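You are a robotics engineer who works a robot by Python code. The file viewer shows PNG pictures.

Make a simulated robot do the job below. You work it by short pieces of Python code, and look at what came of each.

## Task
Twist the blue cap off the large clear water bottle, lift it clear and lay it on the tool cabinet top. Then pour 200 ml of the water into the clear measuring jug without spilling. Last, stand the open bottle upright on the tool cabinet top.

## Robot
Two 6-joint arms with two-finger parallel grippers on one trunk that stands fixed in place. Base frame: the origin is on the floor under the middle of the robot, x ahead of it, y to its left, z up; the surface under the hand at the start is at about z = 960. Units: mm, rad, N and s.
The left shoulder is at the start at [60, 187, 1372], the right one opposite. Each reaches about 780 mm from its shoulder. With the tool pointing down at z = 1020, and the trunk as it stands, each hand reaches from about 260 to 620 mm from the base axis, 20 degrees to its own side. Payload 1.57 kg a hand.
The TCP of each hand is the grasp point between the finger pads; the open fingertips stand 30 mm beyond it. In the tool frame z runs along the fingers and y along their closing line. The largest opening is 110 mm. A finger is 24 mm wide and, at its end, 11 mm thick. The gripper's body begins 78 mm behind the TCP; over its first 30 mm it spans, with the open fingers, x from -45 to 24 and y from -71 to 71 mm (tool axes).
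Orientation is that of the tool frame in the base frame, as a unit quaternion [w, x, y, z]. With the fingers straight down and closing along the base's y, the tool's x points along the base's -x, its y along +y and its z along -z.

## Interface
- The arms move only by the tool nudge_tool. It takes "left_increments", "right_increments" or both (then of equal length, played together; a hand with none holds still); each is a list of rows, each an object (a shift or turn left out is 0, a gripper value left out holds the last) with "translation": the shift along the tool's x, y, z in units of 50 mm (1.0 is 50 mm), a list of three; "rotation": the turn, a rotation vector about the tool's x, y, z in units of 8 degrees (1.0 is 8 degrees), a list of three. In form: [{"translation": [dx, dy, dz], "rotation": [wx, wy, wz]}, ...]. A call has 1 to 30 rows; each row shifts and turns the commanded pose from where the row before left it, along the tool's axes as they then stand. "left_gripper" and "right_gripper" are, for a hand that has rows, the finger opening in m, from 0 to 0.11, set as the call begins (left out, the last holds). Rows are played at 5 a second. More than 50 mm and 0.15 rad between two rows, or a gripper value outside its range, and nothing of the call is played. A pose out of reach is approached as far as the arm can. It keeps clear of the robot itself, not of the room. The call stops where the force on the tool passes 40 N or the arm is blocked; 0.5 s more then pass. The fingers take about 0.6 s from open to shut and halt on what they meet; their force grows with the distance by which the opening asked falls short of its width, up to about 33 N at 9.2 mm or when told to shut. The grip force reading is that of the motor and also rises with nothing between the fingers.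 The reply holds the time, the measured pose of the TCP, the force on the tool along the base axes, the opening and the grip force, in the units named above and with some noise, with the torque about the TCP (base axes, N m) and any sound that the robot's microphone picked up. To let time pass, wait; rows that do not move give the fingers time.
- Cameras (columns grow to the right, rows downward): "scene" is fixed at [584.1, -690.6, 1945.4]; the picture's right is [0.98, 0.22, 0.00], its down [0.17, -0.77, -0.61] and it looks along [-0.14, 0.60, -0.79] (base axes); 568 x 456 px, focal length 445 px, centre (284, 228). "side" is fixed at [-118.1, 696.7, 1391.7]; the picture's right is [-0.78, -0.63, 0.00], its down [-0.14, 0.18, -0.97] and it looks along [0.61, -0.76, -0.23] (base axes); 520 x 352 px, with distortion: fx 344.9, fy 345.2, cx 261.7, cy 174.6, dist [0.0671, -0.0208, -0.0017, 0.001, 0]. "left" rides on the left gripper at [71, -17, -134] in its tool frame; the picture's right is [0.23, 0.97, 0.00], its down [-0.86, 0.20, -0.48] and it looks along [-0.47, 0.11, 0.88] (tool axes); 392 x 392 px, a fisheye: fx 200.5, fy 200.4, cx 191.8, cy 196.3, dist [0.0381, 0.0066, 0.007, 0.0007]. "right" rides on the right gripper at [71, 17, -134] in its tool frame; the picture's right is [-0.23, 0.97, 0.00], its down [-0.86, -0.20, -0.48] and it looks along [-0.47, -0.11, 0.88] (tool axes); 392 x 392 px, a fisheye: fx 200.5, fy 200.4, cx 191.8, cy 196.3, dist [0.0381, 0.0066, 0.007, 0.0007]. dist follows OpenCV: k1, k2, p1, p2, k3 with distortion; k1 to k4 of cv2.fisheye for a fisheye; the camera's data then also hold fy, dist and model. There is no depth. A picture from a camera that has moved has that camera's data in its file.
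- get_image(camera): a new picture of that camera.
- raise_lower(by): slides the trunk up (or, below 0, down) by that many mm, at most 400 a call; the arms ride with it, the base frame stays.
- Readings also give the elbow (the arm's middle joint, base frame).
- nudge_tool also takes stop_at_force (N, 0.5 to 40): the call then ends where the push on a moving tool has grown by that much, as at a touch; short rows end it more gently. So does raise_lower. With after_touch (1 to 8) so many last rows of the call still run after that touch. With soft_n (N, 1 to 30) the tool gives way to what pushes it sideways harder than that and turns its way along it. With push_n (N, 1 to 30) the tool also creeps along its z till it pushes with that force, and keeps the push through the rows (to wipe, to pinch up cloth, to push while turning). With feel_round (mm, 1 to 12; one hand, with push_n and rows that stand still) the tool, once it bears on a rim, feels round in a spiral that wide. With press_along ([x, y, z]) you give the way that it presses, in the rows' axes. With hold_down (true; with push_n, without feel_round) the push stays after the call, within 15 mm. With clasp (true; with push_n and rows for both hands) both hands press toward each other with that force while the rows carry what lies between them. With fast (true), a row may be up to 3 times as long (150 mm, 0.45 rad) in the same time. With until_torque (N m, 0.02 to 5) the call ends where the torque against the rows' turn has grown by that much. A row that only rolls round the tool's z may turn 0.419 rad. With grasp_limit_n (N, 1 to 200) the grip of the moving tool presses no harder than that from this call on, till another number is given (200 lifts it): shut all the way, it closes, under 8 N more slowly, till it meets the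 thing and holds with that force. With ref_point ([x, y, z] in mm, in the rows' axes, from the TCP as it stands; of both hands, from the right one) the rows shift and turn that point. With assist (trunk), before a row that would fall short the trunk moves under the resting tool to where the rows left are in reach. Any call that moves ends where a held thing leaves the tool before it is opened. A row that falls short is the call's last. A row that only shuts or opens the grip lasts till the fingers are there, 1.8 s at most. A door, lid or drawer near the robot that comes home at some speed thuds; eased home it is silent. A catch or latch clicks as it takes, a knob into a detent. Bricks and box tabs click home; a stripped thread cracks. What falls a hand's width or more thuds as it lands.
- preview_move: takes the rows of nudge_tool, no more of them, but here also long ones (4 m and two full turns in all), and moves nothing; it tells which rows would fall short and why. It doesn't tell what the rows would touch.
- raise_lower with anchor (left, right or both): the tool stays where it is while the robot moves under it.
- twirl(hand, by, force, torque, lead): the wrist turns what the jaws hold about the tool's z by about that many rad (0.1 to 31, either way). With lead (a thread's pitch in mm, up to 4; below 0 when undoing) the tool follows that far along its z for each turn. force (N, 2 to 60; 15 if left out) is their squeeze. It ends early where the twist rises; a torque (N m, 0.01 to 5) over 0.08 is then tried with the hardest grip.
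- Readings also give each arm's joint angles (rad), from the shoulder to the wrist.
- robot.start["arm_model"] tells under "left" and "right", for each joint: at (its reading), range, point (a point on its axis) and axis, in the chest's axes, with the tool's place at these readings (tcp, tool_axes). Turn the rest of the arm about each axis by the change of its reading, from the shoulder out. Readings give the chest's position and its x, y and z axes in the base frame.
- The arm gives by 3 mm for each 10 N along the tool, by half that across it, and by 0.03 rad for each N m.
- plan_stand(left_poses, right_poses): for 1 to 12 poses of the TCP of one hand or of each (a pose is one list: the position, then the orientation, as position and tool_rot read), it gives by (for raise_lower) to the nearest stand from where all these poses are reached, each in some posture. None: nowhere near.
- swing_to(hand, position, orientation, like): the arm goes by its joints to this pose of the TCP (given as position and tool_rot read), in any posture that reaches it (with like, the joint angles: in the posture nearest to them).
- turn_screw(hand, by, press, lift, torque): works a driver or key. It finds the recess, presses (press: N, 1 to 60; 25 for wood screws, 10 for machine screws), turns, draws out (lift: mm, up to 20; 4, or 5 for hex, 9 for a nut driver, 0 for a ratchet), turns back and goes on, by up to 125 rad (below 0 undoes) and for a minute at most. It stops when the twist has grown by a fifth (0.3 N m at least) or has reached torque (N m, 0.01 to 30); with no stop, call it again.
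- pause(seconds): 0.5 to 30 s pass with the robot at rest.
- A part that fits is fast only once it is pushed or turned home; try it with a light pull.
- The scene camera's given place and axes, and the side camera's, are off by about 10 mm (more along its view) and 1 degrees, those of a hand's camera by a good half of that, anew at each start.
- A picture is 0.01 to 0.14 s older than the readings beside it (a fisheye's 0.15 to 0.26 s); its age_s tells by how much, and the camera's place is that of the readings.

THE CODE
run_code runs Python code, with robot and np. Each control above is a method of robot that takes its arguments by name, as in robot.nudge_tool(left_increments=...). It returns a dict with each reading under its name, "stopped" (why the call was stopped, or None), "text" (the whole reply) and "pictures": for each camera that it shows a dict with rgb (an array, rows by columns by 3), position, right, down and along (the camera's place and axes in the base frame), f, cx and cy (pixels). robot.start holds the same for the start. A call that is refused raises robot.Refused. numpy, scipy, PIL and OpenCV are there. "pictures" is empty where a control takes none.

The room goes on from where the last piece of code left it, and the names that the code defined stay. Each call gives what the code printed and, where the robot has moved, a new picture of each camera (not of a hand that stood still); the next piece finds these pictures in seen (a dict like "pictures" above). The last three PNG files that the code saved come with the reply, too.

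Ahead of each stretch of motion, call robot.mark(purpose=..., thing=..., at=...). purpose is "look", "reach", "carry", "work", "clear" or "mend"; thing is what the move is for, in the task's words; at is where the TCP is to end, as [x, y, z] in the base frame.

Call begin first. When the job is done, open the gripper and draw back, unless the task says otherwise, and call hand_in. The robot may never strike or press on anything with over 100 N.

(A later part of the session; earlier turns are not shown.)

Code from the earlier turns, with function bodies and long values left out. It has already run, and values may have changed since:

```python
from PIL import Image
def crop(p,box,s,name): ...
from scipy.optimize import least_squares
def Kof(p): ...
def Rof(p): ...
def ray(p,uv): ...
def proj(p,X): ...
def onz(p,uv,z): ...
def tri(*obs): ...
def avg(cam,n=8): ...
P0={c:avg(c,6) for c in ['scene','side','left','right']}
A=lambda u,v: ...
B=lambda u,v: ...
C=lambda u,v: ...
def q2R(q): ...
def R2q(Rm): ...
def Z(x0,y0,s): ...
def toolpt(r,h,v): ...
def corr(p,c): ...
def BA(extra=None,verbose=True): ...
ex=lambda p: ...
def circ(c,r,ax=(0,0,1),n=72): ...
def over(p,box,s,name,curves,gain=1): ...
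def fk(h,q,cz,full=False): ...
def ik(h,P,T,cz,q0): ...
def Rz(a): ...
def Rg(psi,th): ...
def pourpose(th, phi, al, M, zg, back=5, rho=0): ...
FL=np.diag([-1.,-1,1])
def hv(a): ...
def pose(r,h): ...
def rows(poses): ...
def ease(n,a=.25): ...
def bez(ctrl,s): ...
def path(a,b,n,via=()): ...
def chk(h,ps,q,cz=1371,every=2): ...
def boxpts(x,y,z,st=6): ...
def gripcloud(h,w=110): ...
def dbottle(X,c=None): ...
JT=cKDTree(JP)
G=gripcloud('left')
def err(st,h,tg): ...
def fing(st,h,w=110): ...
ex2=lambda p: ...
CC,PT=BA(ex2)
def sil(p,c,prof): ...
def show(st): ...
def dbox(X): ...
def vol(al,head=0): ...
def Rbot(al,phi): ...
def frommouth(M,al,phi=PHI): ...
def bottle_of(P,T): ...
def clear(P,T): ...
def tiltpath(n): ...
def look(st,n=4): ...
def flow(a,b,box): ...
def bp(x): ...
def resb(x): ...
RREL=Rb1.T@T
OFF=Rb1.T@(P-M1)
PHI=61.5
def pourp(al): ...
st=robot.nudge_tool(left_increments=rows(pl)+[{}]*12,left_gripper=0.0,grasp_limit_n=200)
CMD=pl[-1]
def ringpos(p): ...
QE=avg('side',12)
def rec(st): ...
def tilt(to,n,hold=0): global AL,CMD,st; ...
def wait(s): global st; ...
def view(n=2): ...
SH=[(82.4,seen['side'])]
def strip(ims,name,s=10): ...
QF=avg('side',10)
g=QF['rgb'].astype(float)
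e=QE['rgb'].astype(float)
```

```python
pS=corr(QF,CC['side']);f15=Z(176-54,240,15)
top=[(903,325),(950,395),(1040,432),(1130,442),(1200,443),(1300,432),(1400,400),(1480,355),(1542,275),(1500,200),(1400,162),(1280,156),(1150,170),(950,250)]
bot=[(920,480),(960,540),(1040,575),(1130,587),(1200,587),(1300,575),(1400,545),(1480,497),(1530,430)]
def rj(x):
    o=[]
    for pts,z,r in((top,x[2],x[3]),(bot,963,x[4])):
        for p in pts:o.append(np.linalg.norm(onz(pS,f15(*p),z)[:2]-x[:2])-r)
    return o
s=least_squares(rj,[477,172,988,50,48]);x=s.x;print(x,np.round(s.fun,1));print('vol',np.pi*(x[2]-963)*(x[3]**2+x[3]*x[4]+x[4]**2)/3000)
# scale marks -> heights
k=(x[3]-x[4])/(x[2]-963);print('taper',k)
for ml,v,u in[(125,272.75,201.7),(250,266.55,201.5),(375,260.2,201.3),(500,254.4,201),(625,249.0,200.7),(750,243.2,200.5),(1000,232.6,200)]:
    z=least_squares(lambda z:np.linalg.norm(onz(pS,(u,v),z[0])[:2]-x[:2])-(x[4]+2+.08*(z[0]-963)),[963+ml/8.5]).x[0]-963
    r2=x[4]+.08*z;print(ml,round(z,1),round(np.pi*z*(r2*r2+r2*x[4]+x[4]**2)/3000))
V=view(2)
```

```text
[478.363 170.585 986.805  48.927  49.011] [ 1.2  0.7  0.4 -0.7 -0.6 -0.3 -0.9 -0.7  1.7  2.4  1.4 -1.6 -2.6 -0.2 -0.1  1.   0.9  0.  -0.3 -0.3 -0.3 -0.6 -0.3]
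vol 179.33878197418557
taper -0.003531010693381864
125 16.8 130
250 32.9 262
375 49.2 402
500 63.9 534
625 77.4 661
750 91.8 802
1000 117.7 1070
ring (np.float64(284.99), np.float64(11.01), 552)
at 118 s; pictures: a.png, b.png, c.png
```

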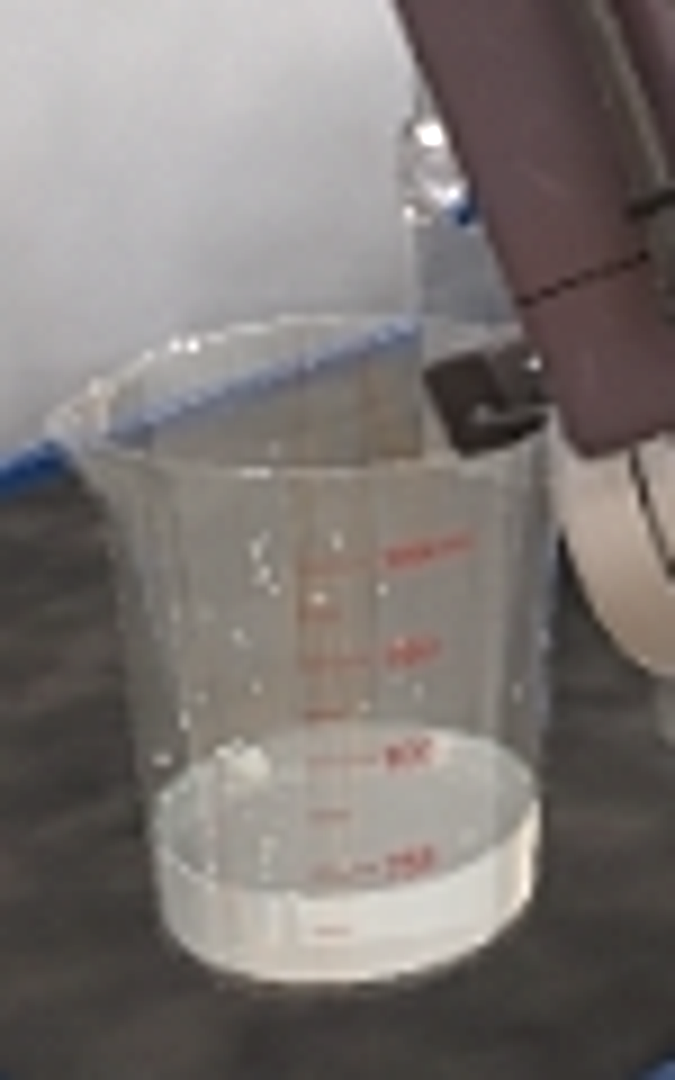

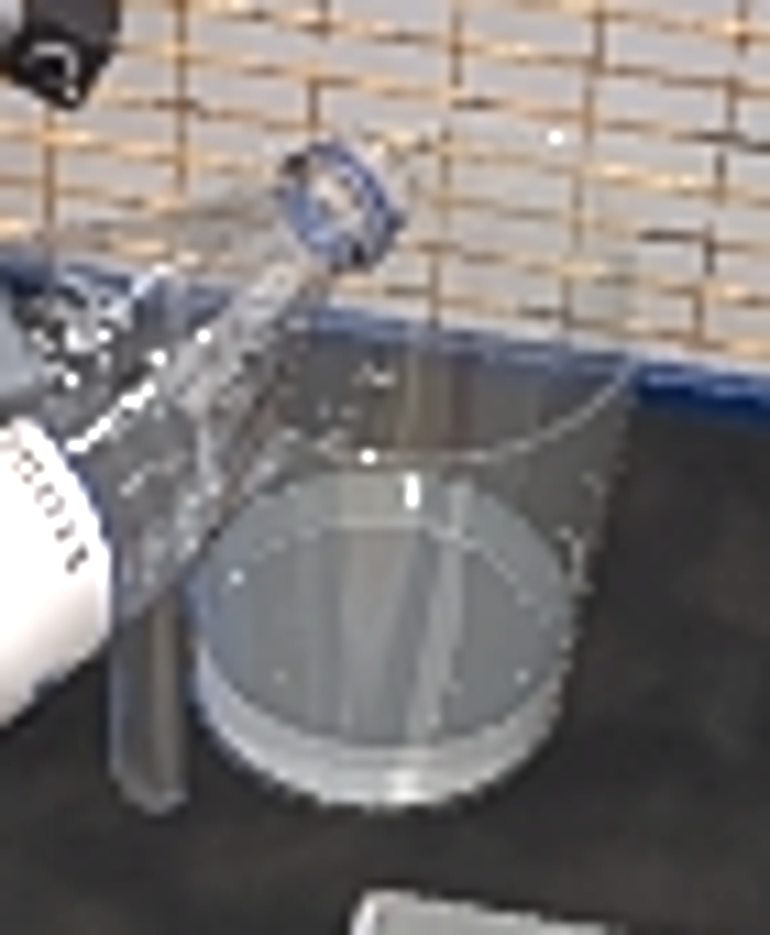

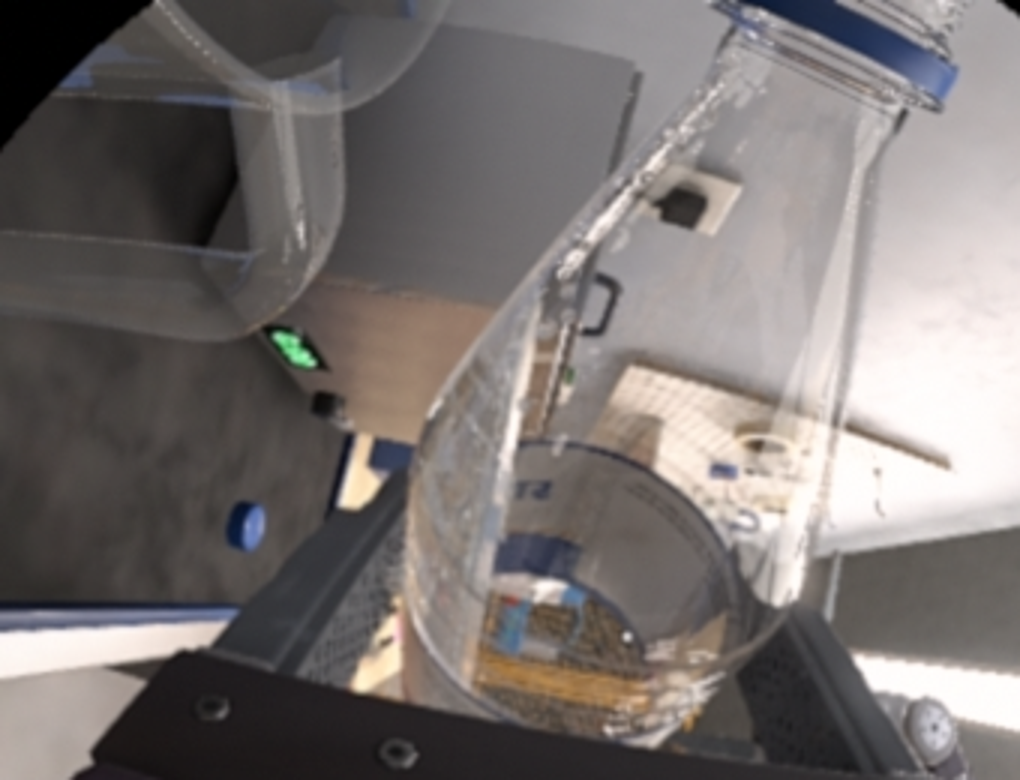

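```python
robot.mark(purpose='work',thing='water into the clear measuring jug',at=[float(v) for v in pourp(88)[0]])
tilt(95.1,16,12)
tilt(88,7,3)
wait(6)
QF2=avg('side',10)
strip([QF,QF2],'a.png',15)
g2=QF2['rgb'].astype(float)
for v in range(264,281):print(v,round(g[v,199:205,2].mean()),round(g2[v,199:205,2].mean()))
```

```text
t 123.5 cmd 95.1 al 95.4 ml 189 M [0.07, -0.03, -0.03] w 88.0 None []
t 125.8 cmd 88 al 88.2 ml 202 M [0.14, -0.06, 0.01] w 88.0 None []
t 132.0 cmd 88 al 88.2 ml 172 M [0.17, -0.1, -0.02] w 88.0 None []
264 110 110
265 110 111
266 104 100
267 98 98
268 105 114
269 122 142
270 145 144
271 143 143
272 142 142
273 128 128
274 141 142
275 129 137
276 130 129
277 131 131
278 139 139
279 67 68
280 52 52
at 132 s; pictures: scene, side, a.png
```

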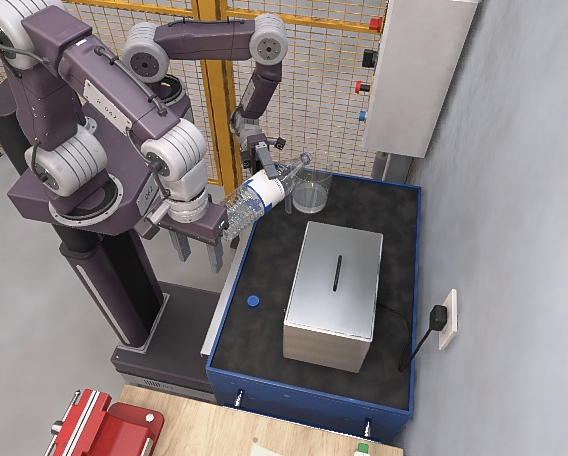

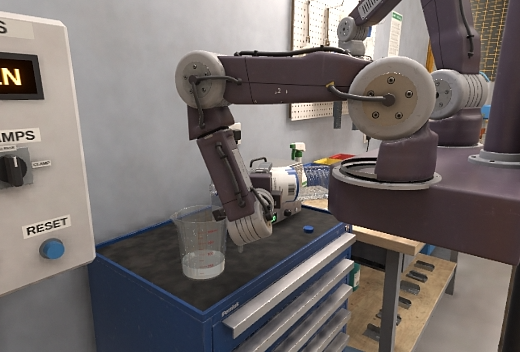

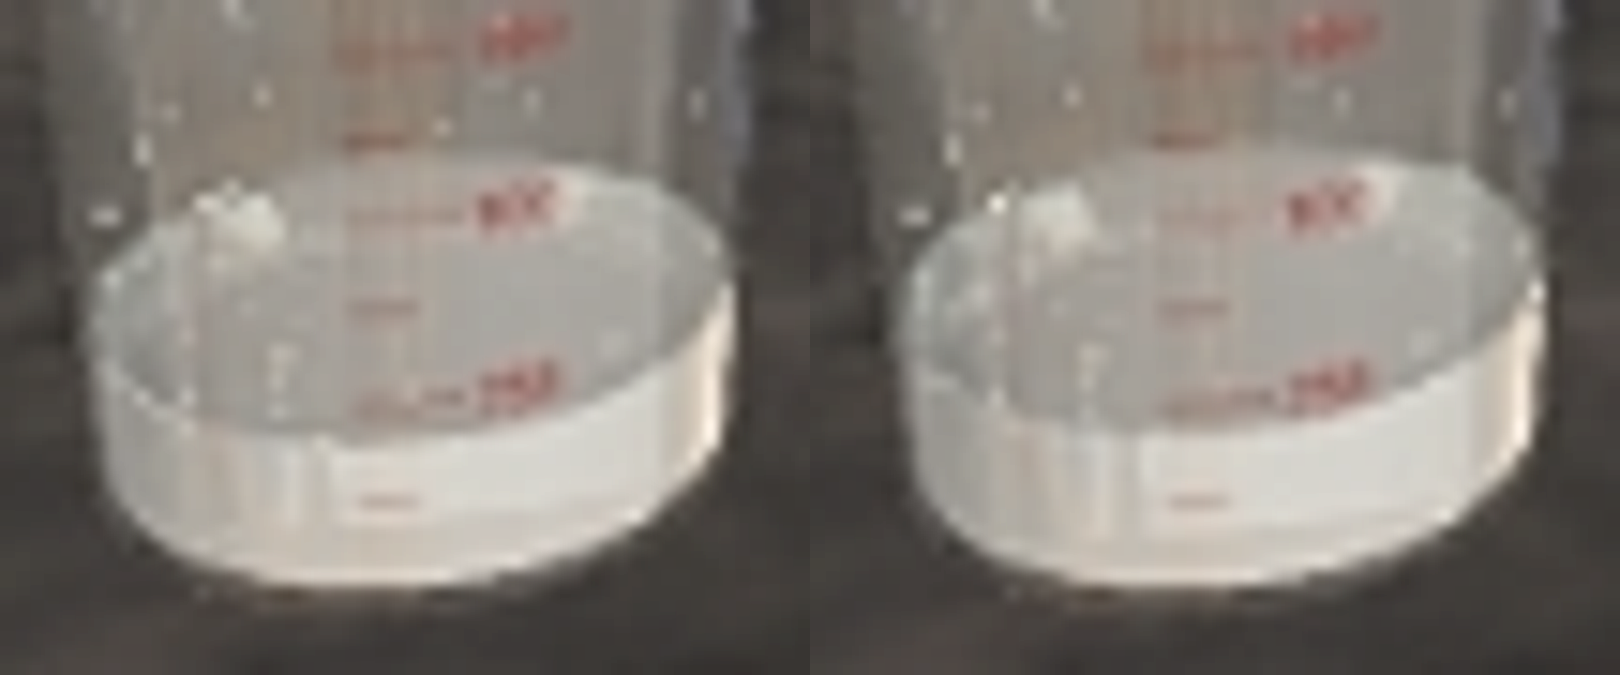

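```python
BOT2=np.array([427.,14.])
Rend=Rbot(0,31.5);Pend=np.r_[BOT2,1274+9]+Rend@OFF
pl=[(bez([CMD[0],CMD[0]+[-6,-14,6],Pend+[-8,0,14],Pend],s),Rbot(88*(1-s),PHI+(31.5-PHI)*s)@RREL) for s in ease(30,.3)]
import warnings;warnings.simplefilter('ignore')
cl=[clear(*p) for p in pl]
for p,c in list(zip(pl,cl))[::3]:print(p[0].round(),c)
assert min(c['gj'] for c in cl)>14 and min(c['bj'] for c in cl)>14 and min(c['tab'] for c in cl)>5
pv=robot.preview_move(left_increments=rows(pl))['text'];print(pv);assert 'every row' in pv
robot.mark(purpose='carry',thing='open bottle',at=[float(v) for v in Pend-[0,0,9]])
st=robot.nudge_tool(left_increments=rows(pl));CMD=pl[-1];show(st);print(err(st,'left',CMD))
Pq={c:avg(c,3) for c in['side','scene','left']};Cq={c:corr(Pq[c],CC[c]) for c in Pq}
M,Rb=bottle_of(*pose(st,'left'));print(ringpos(Pq['left']))
cur=[M+circ([0,0,z-1274],r,n=40)@Rb.T for z,r in[(1259,15),(1135,44),(1065,44),(964,40)]]
over(Cq['scene'],(240,135,340,265),8,'a.png',cur);_=over(Cq['side'],(215,120,305,270),7,'b.png',cur)
```

```text
[ 395.   35. 1154.] {'al': np.float64(88.0), 'M': array([ 467.,  154., 1158.]), 'dM': 21, 'bj': 27, 'gj': 18, 'box': 73, 'tab': 144}
[ 394.   34. 1154.] {'al': np.float64(85.9), 'M': array([ 468.,  152., 1163.]), 'dM': 22, 'bj': 29, 'gj': 23, 'box': 73, 'tab': 139}
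[ 394.   32. 1155.] {'al': np.float64(79.6), 'M': array([ 470.,  145., 1180.]), 'dM': 28, 'bj': 35, 'gj': 31, 'box': 73, 'tab': 122}
[ 395.   28. 1157.] {'al': np.float64(69.1), 'M': array([ 474.,  131., 1205.]), 'dM': 41, 'bj': 44, 'gj': 27, 'box': 71, 'tab': 97}
[ 398.   24. 1157.] {'al': np.float64(56.6), 'M': array([ 477.,  110., 1233.]), 'dM': 62, 'bj': 51, 'gj': 27, 'box': 67, 'tab': 69}
[ 404.   22. 1157.] {'al': np.float64(44.0), 'M': array([ 475.,   88., 1256.]), 'dM': 84, 'bj': 52, 'gj': 29, 'box': 61, 'tab': 45}
[ 410.   20. 1155.] {'al': np.float64(31.4), 'M': array([ 468.,   65., 1273.]), 'dM': 108, 'bj': 48, 'gj': 29, 'box': 55, 'tab': 26}
[ 416.   19. 1152.] {'al': np.float64(18.9), 'M': array([ 456.,   42., 1283.]), 'dM': 131, 'bj': 40, 'gj': 35, 'box': 49, 'tab': 14}
[ 420.   19. 1148.] {'al': np.float64(8.4), 'M': array([ 441.,   26., 1285.]), 'dM': 151, 'bj': 31, 'gj': 44, 'box': 45, 'tab': 9}
[ 422.   19. 1145.] {'al': np.float64(2.1), 'M': array([ 431.,   17., 1284.]), 'dM': 162, 'bj': 26, 'gj': 46, 'box': 43, 'tab': 9}
[ 423.   19. 1144.] {'al': np.float64(nan), 'M': array([ 427.,   14., 1283.]), 'dM': 166, 'bj': 25, 'gj': 45, 'box': 43, 'tab': 9}
every row is in reach
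t 138.3 stopped None chest [2.4, -0.6, 1370.5]
  left [423.8, 18.5, 1146.7] F [0.0, -1.0, -3.4] M [0.01, -0.01, -0.01] w 88.0 33.3
  right [344.9, -291.3, 1300.7] F [0.6, 0.2, -0.1] M [0.01, 0.01, 0.01] w 54.5 0.1
  | left joints allow a turn about the tool's z of: [2.967, -2.967]
(array([ 0.782, -0.463,  2.509]), array([ 0.005,  0.435, -1.369]))
(np.float64(295.83), np.float64(25.7), 1181)
at 138 s; pictures: scene, left, side, a.png, b.png
```

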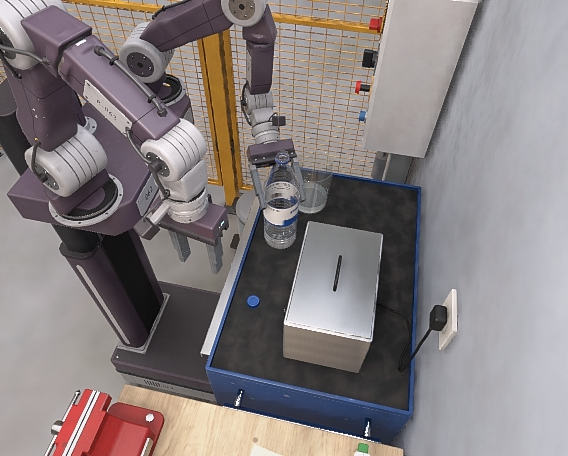

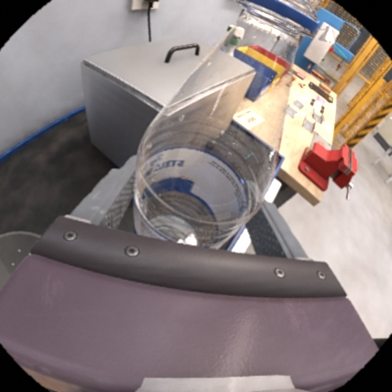

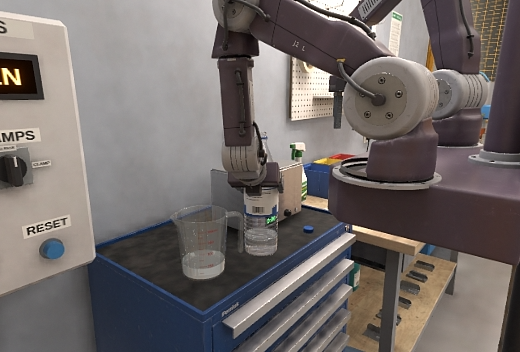

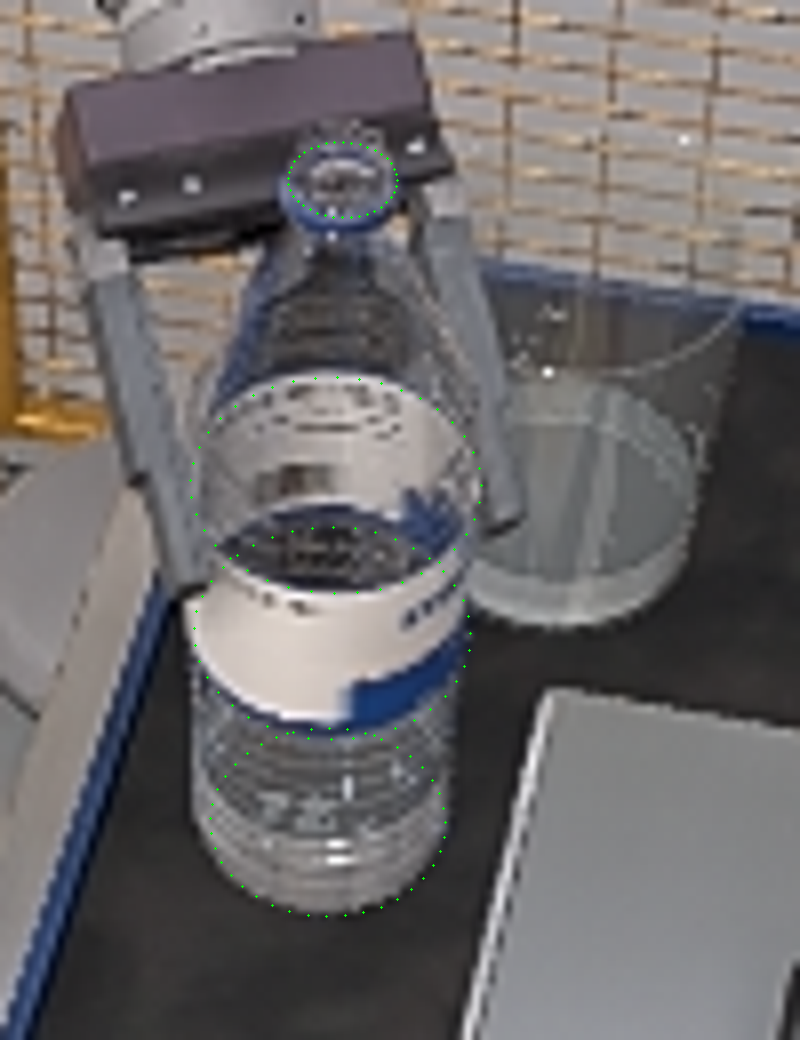

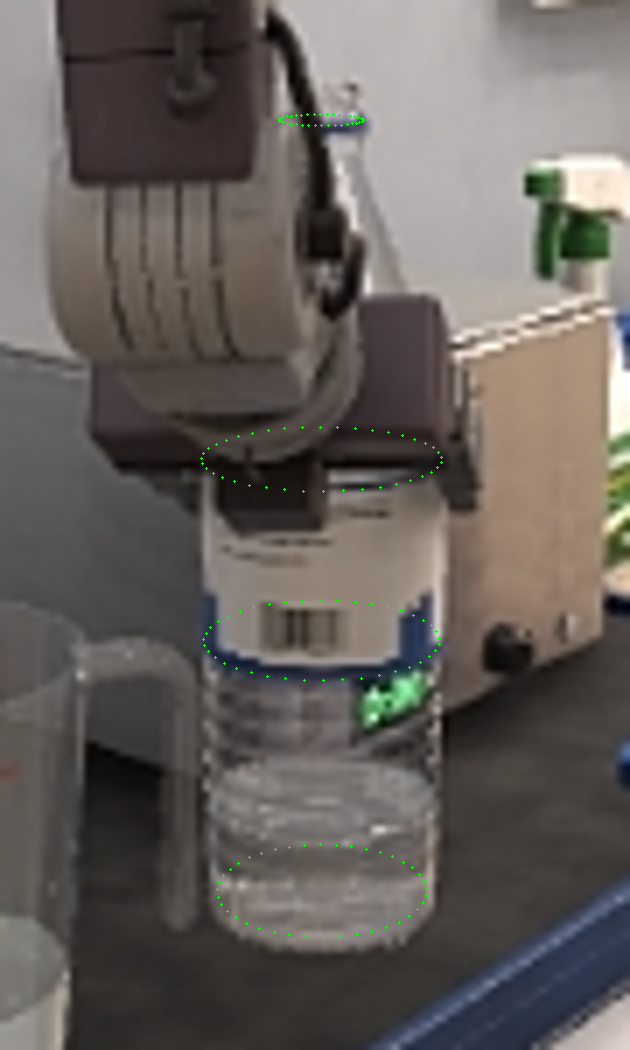

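```python
dn=[float(v) for v in CMD[1].T@np.array([0,0,-2.])/50]
st=robot.nudge_tool(left_increments=[{'translation':dn}]*8,stop_at_force=4);show(st)
st=robot.pause(seconds=0.6);print(st['left_mean force'],st['left_position'])
```

```text
t 140.2 stopped stopped in row 7 (left hand): the force on the tool changed by as much as was asked; the commanded pose now lies on the row's line, as far along as the tool got chest [2.2, -0.4, 1370.5]
  left [423.6, 19.7, 1136.8] F [-1.6, 0.3, -1.6] M [0.06, -0.01, 0.01] w 87.9 33.6
  right [345.0, -291.1, 1300.7] F [0.4, 1.0, 0.1] M [0.0, -0.03, 0.01] w 54.5 0.0
  | left joints allow a turn about the tool's z of: [2.967, -2.967]
  | stopped in row 7 (left hand): the force on the tool changed by as much as was asked; the commanded pose now lies on the row's line, as far along as the tool got
[-0.28, 0.39, -0.6] [423.5, 19.8, 1136.7]
at 141 s; pictures: scene, left, side
```

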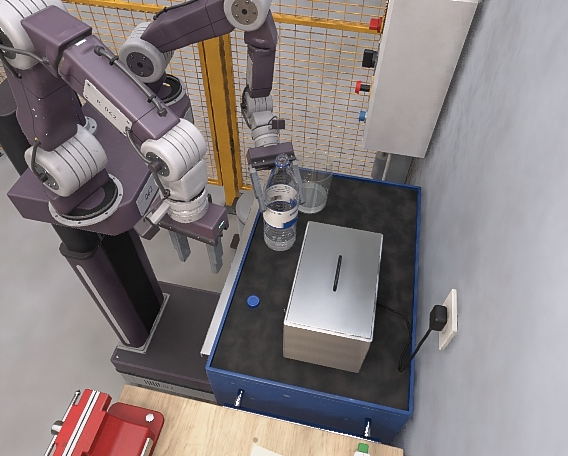

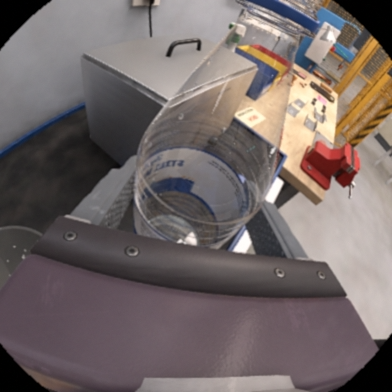

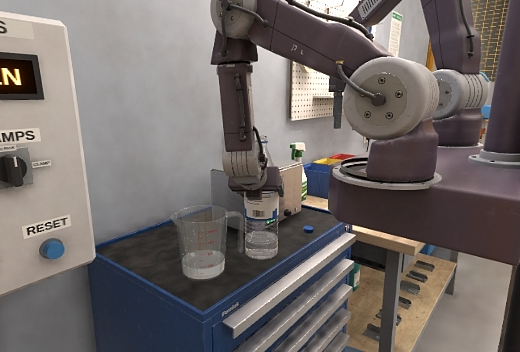

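```python
a=pose(st,'left');Mb,_=bottle_of(*a);c2=Mb[:2];print(c2)
END=np.array([378,108,1330.])
pl=path(a,(END,Rg(-60,45)@FL),14,via=[a[0]-62*hv(-60)+[0,0,90]])
cl=[round(dbottle(P+G@T.T,c2),1) for P,T in pl];print(cl,min(JT.query(P+G@T.T)[0].min() for P,T in pl))
chk('left',pl,st['left_joint angles'],every=3)
pv=robot.preview_move(left_increments=rows(pl))['text'];print(pv);assert 'every row' in pv and min(cl)>8
robot.mark(purpose='clear',thing='open bottle',at=[float(v) for v in END])
st=robot.nudge_tool(left_increments=[{}]*4+rows(pl),left_gripper=0.11);show(st)
PF={c:avg(c,8) for c in['side','scene']}
Image.fromarray(np.hstack([over(p,(160,125,330,300),5,'tmp.jpg',[],1.3) for p in(P0['side'],PF['side'])])).save('a.png')
Image.fromarray(np.hstack([over(p,(235,140,365,315),6,'tmp.jpg',[],1.3) for p in(P0['scene'],PF['scene'])])).save('b.png')
```

```text
[428.508  14.567]
[np.float64(8.9), np.float64(8.9), np.float64(8.8), np.float64(8.9), np.float64(11.1), np.float64(17.2), np.float64(26.7), np.float64(38.1), np.float64(49.7), np.float64(61.4), np.float64(67.0), np.float64(75.3), np.float64(83.4), np.float64(89.0), np.float64(90.9)] 37.730558056285396
0 [ 424.   20. 1137.] [ 0.06  0.95  2.28  2.05  1.09 -0.03] 0.28 wrist [ 322.  204. 1258.]
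3 [ 416.   33. 1159.] [0.1  0.83 2.35 1.99 1.03 0.01] 0.22 wrist [ 316.  214. 1287.]
6 [ 401.   60. 1212.] [0.18 0.55 2.44 1.79 0.9  0.22] 0.13 wrist [ 305.  232. 1355.]
9 [ 389.   85. 1267.] [0.24 0.27 2.44 1.45 0.83 0.6 ] 0.13 wrist [ 297.  246. 1424.]
12 [ 380.  104. 1319.] [0.28 0.06 2.36 1.12 0.88 0.99] 0.21 wrist [ 293.  255. 1488.]
14 [ 378.  108. 1330.] [0.29 0.03 2.33 1.06 0.91 1.06] 0.24 wrist [ 292.  257. 1502.]
every row is in reach
t 145.7 stopped None chest [1.3, 0.7, 1370.6]
  left [376.7, 108.7, 1329.0] F [0.3, -0.4, -0.5] M [0.0, 0.01, 0.02] w 110.2 0.0
  right [343.3, -292.2, 1301.2] F [0.2, 0.5, 0.2] M [-0.01, -0.02, 0.01] w 54.5 0.0
  | left joints allow a turn about the tool's z of: [4.014, -1.92]
at 146 s; pictures: scene, left, side, a.png, b.png
```

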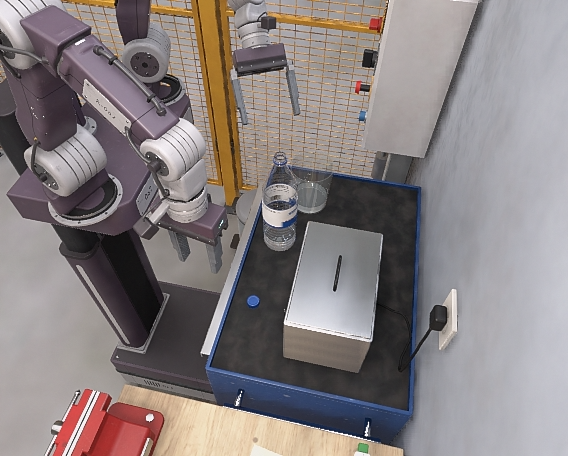

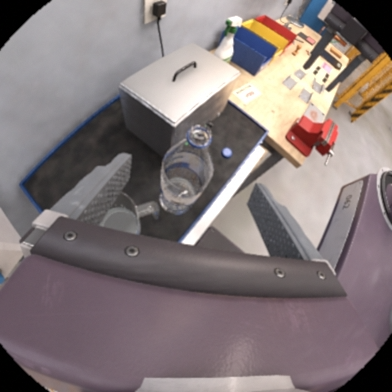

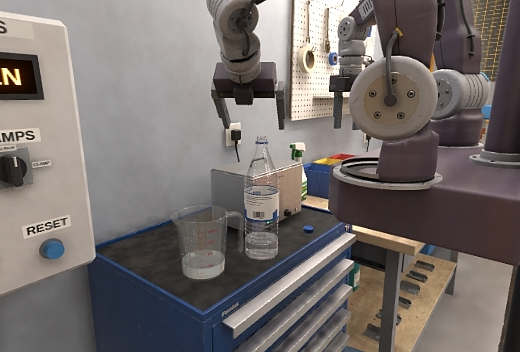

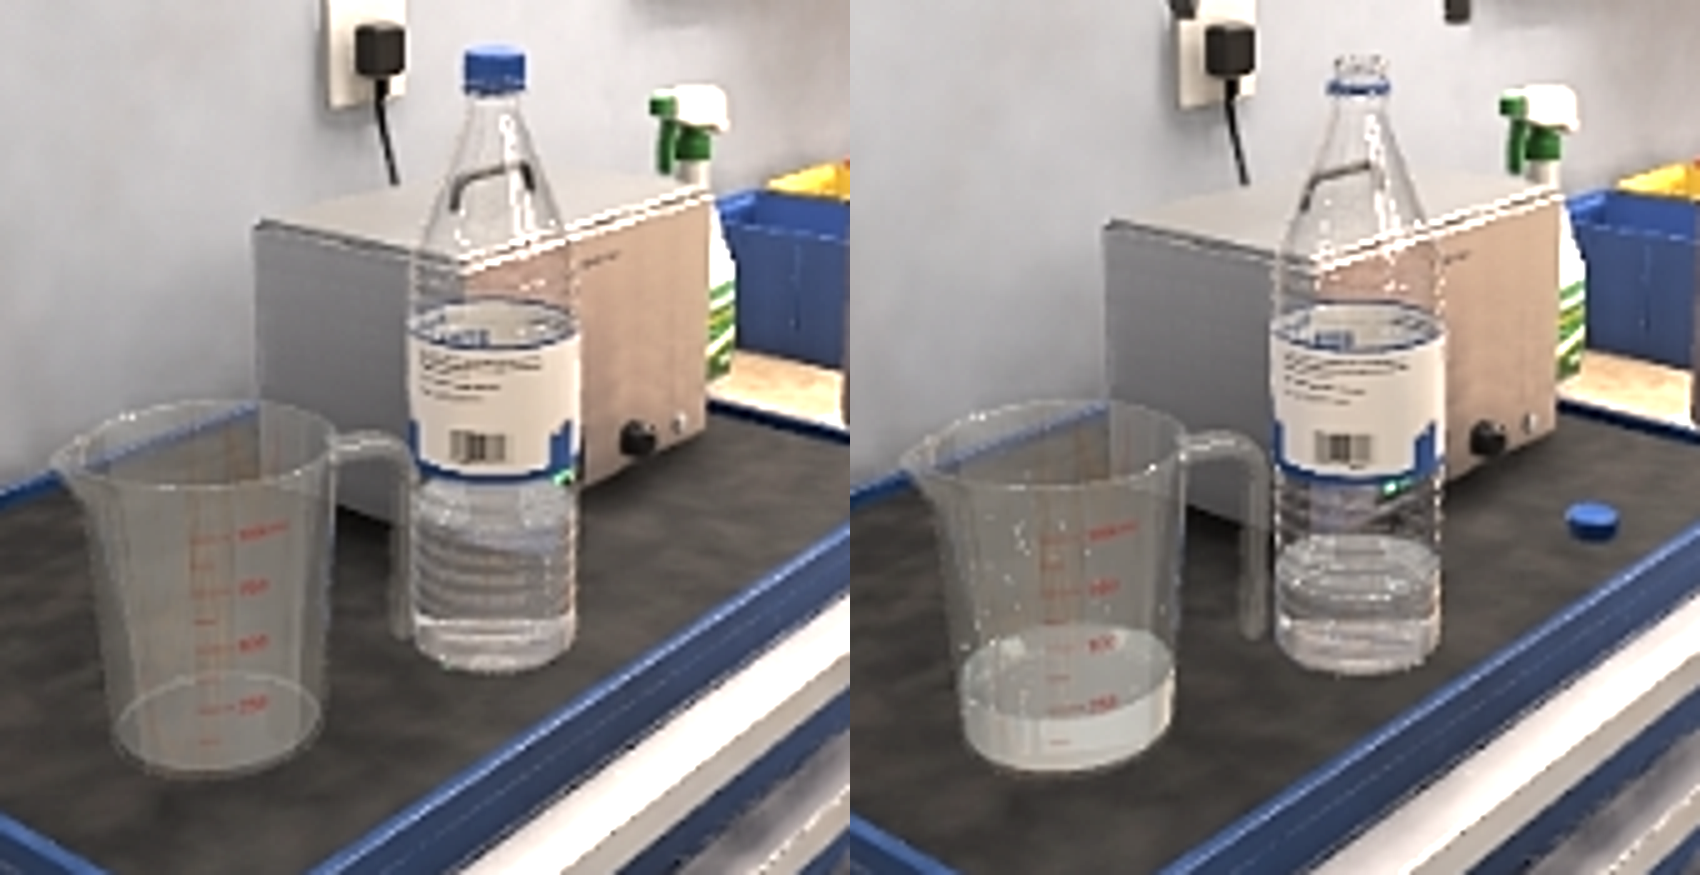

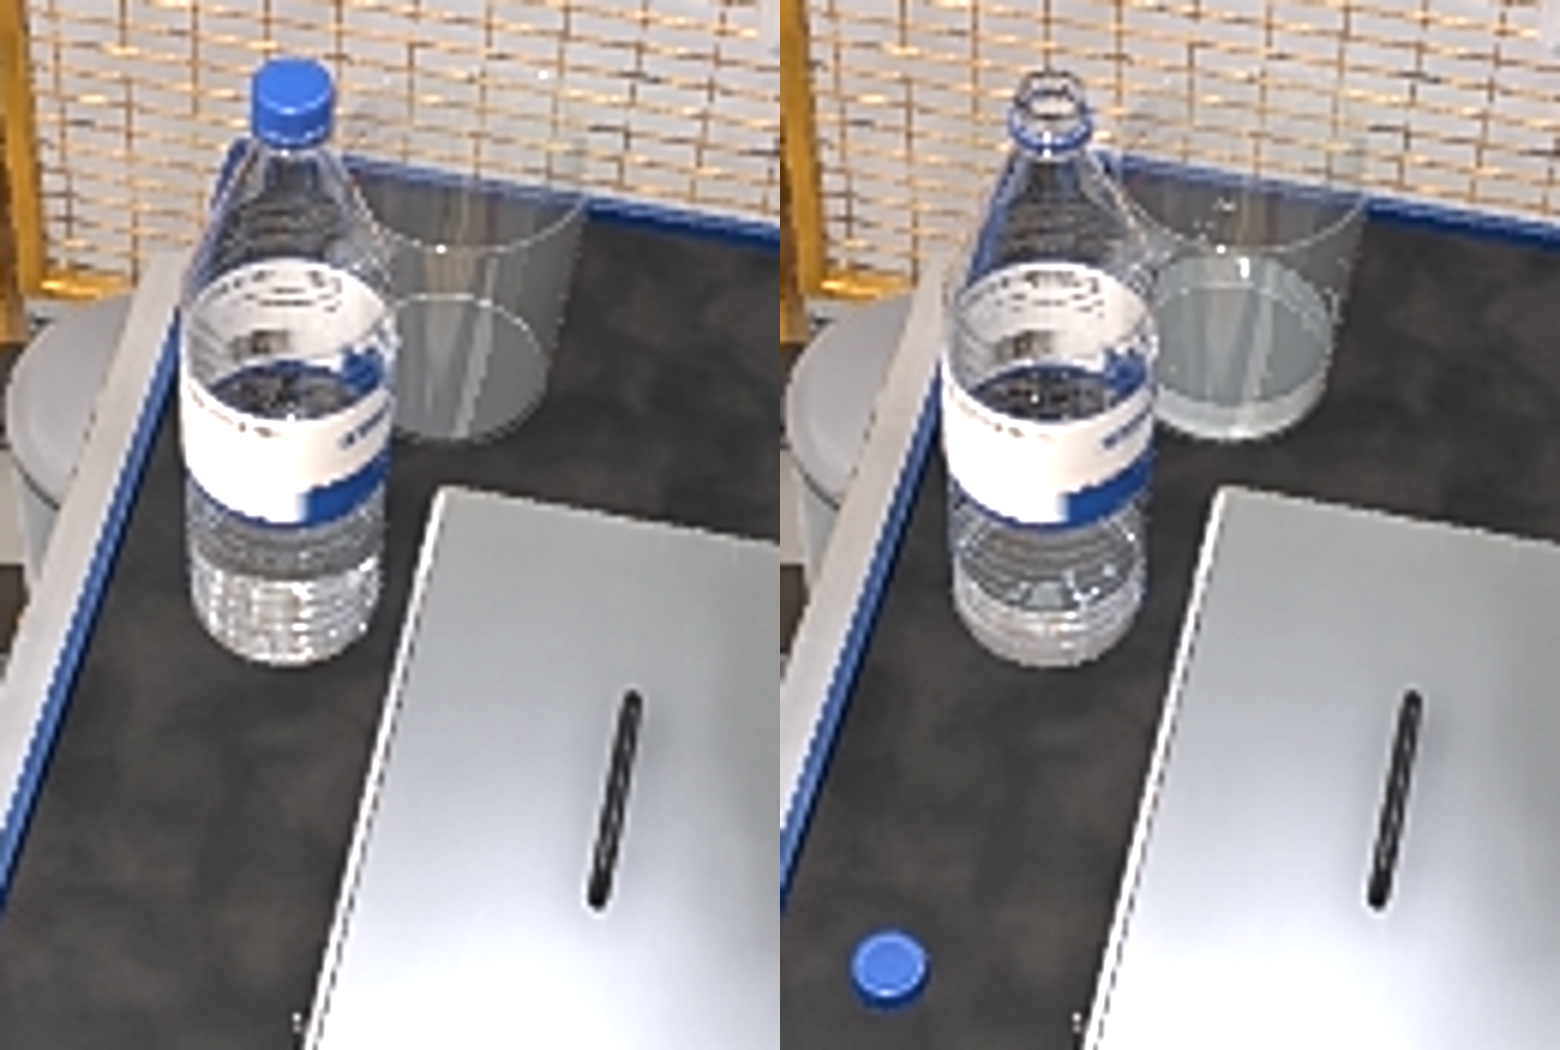

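Request:
hand_in()

```text
Handed in.
```

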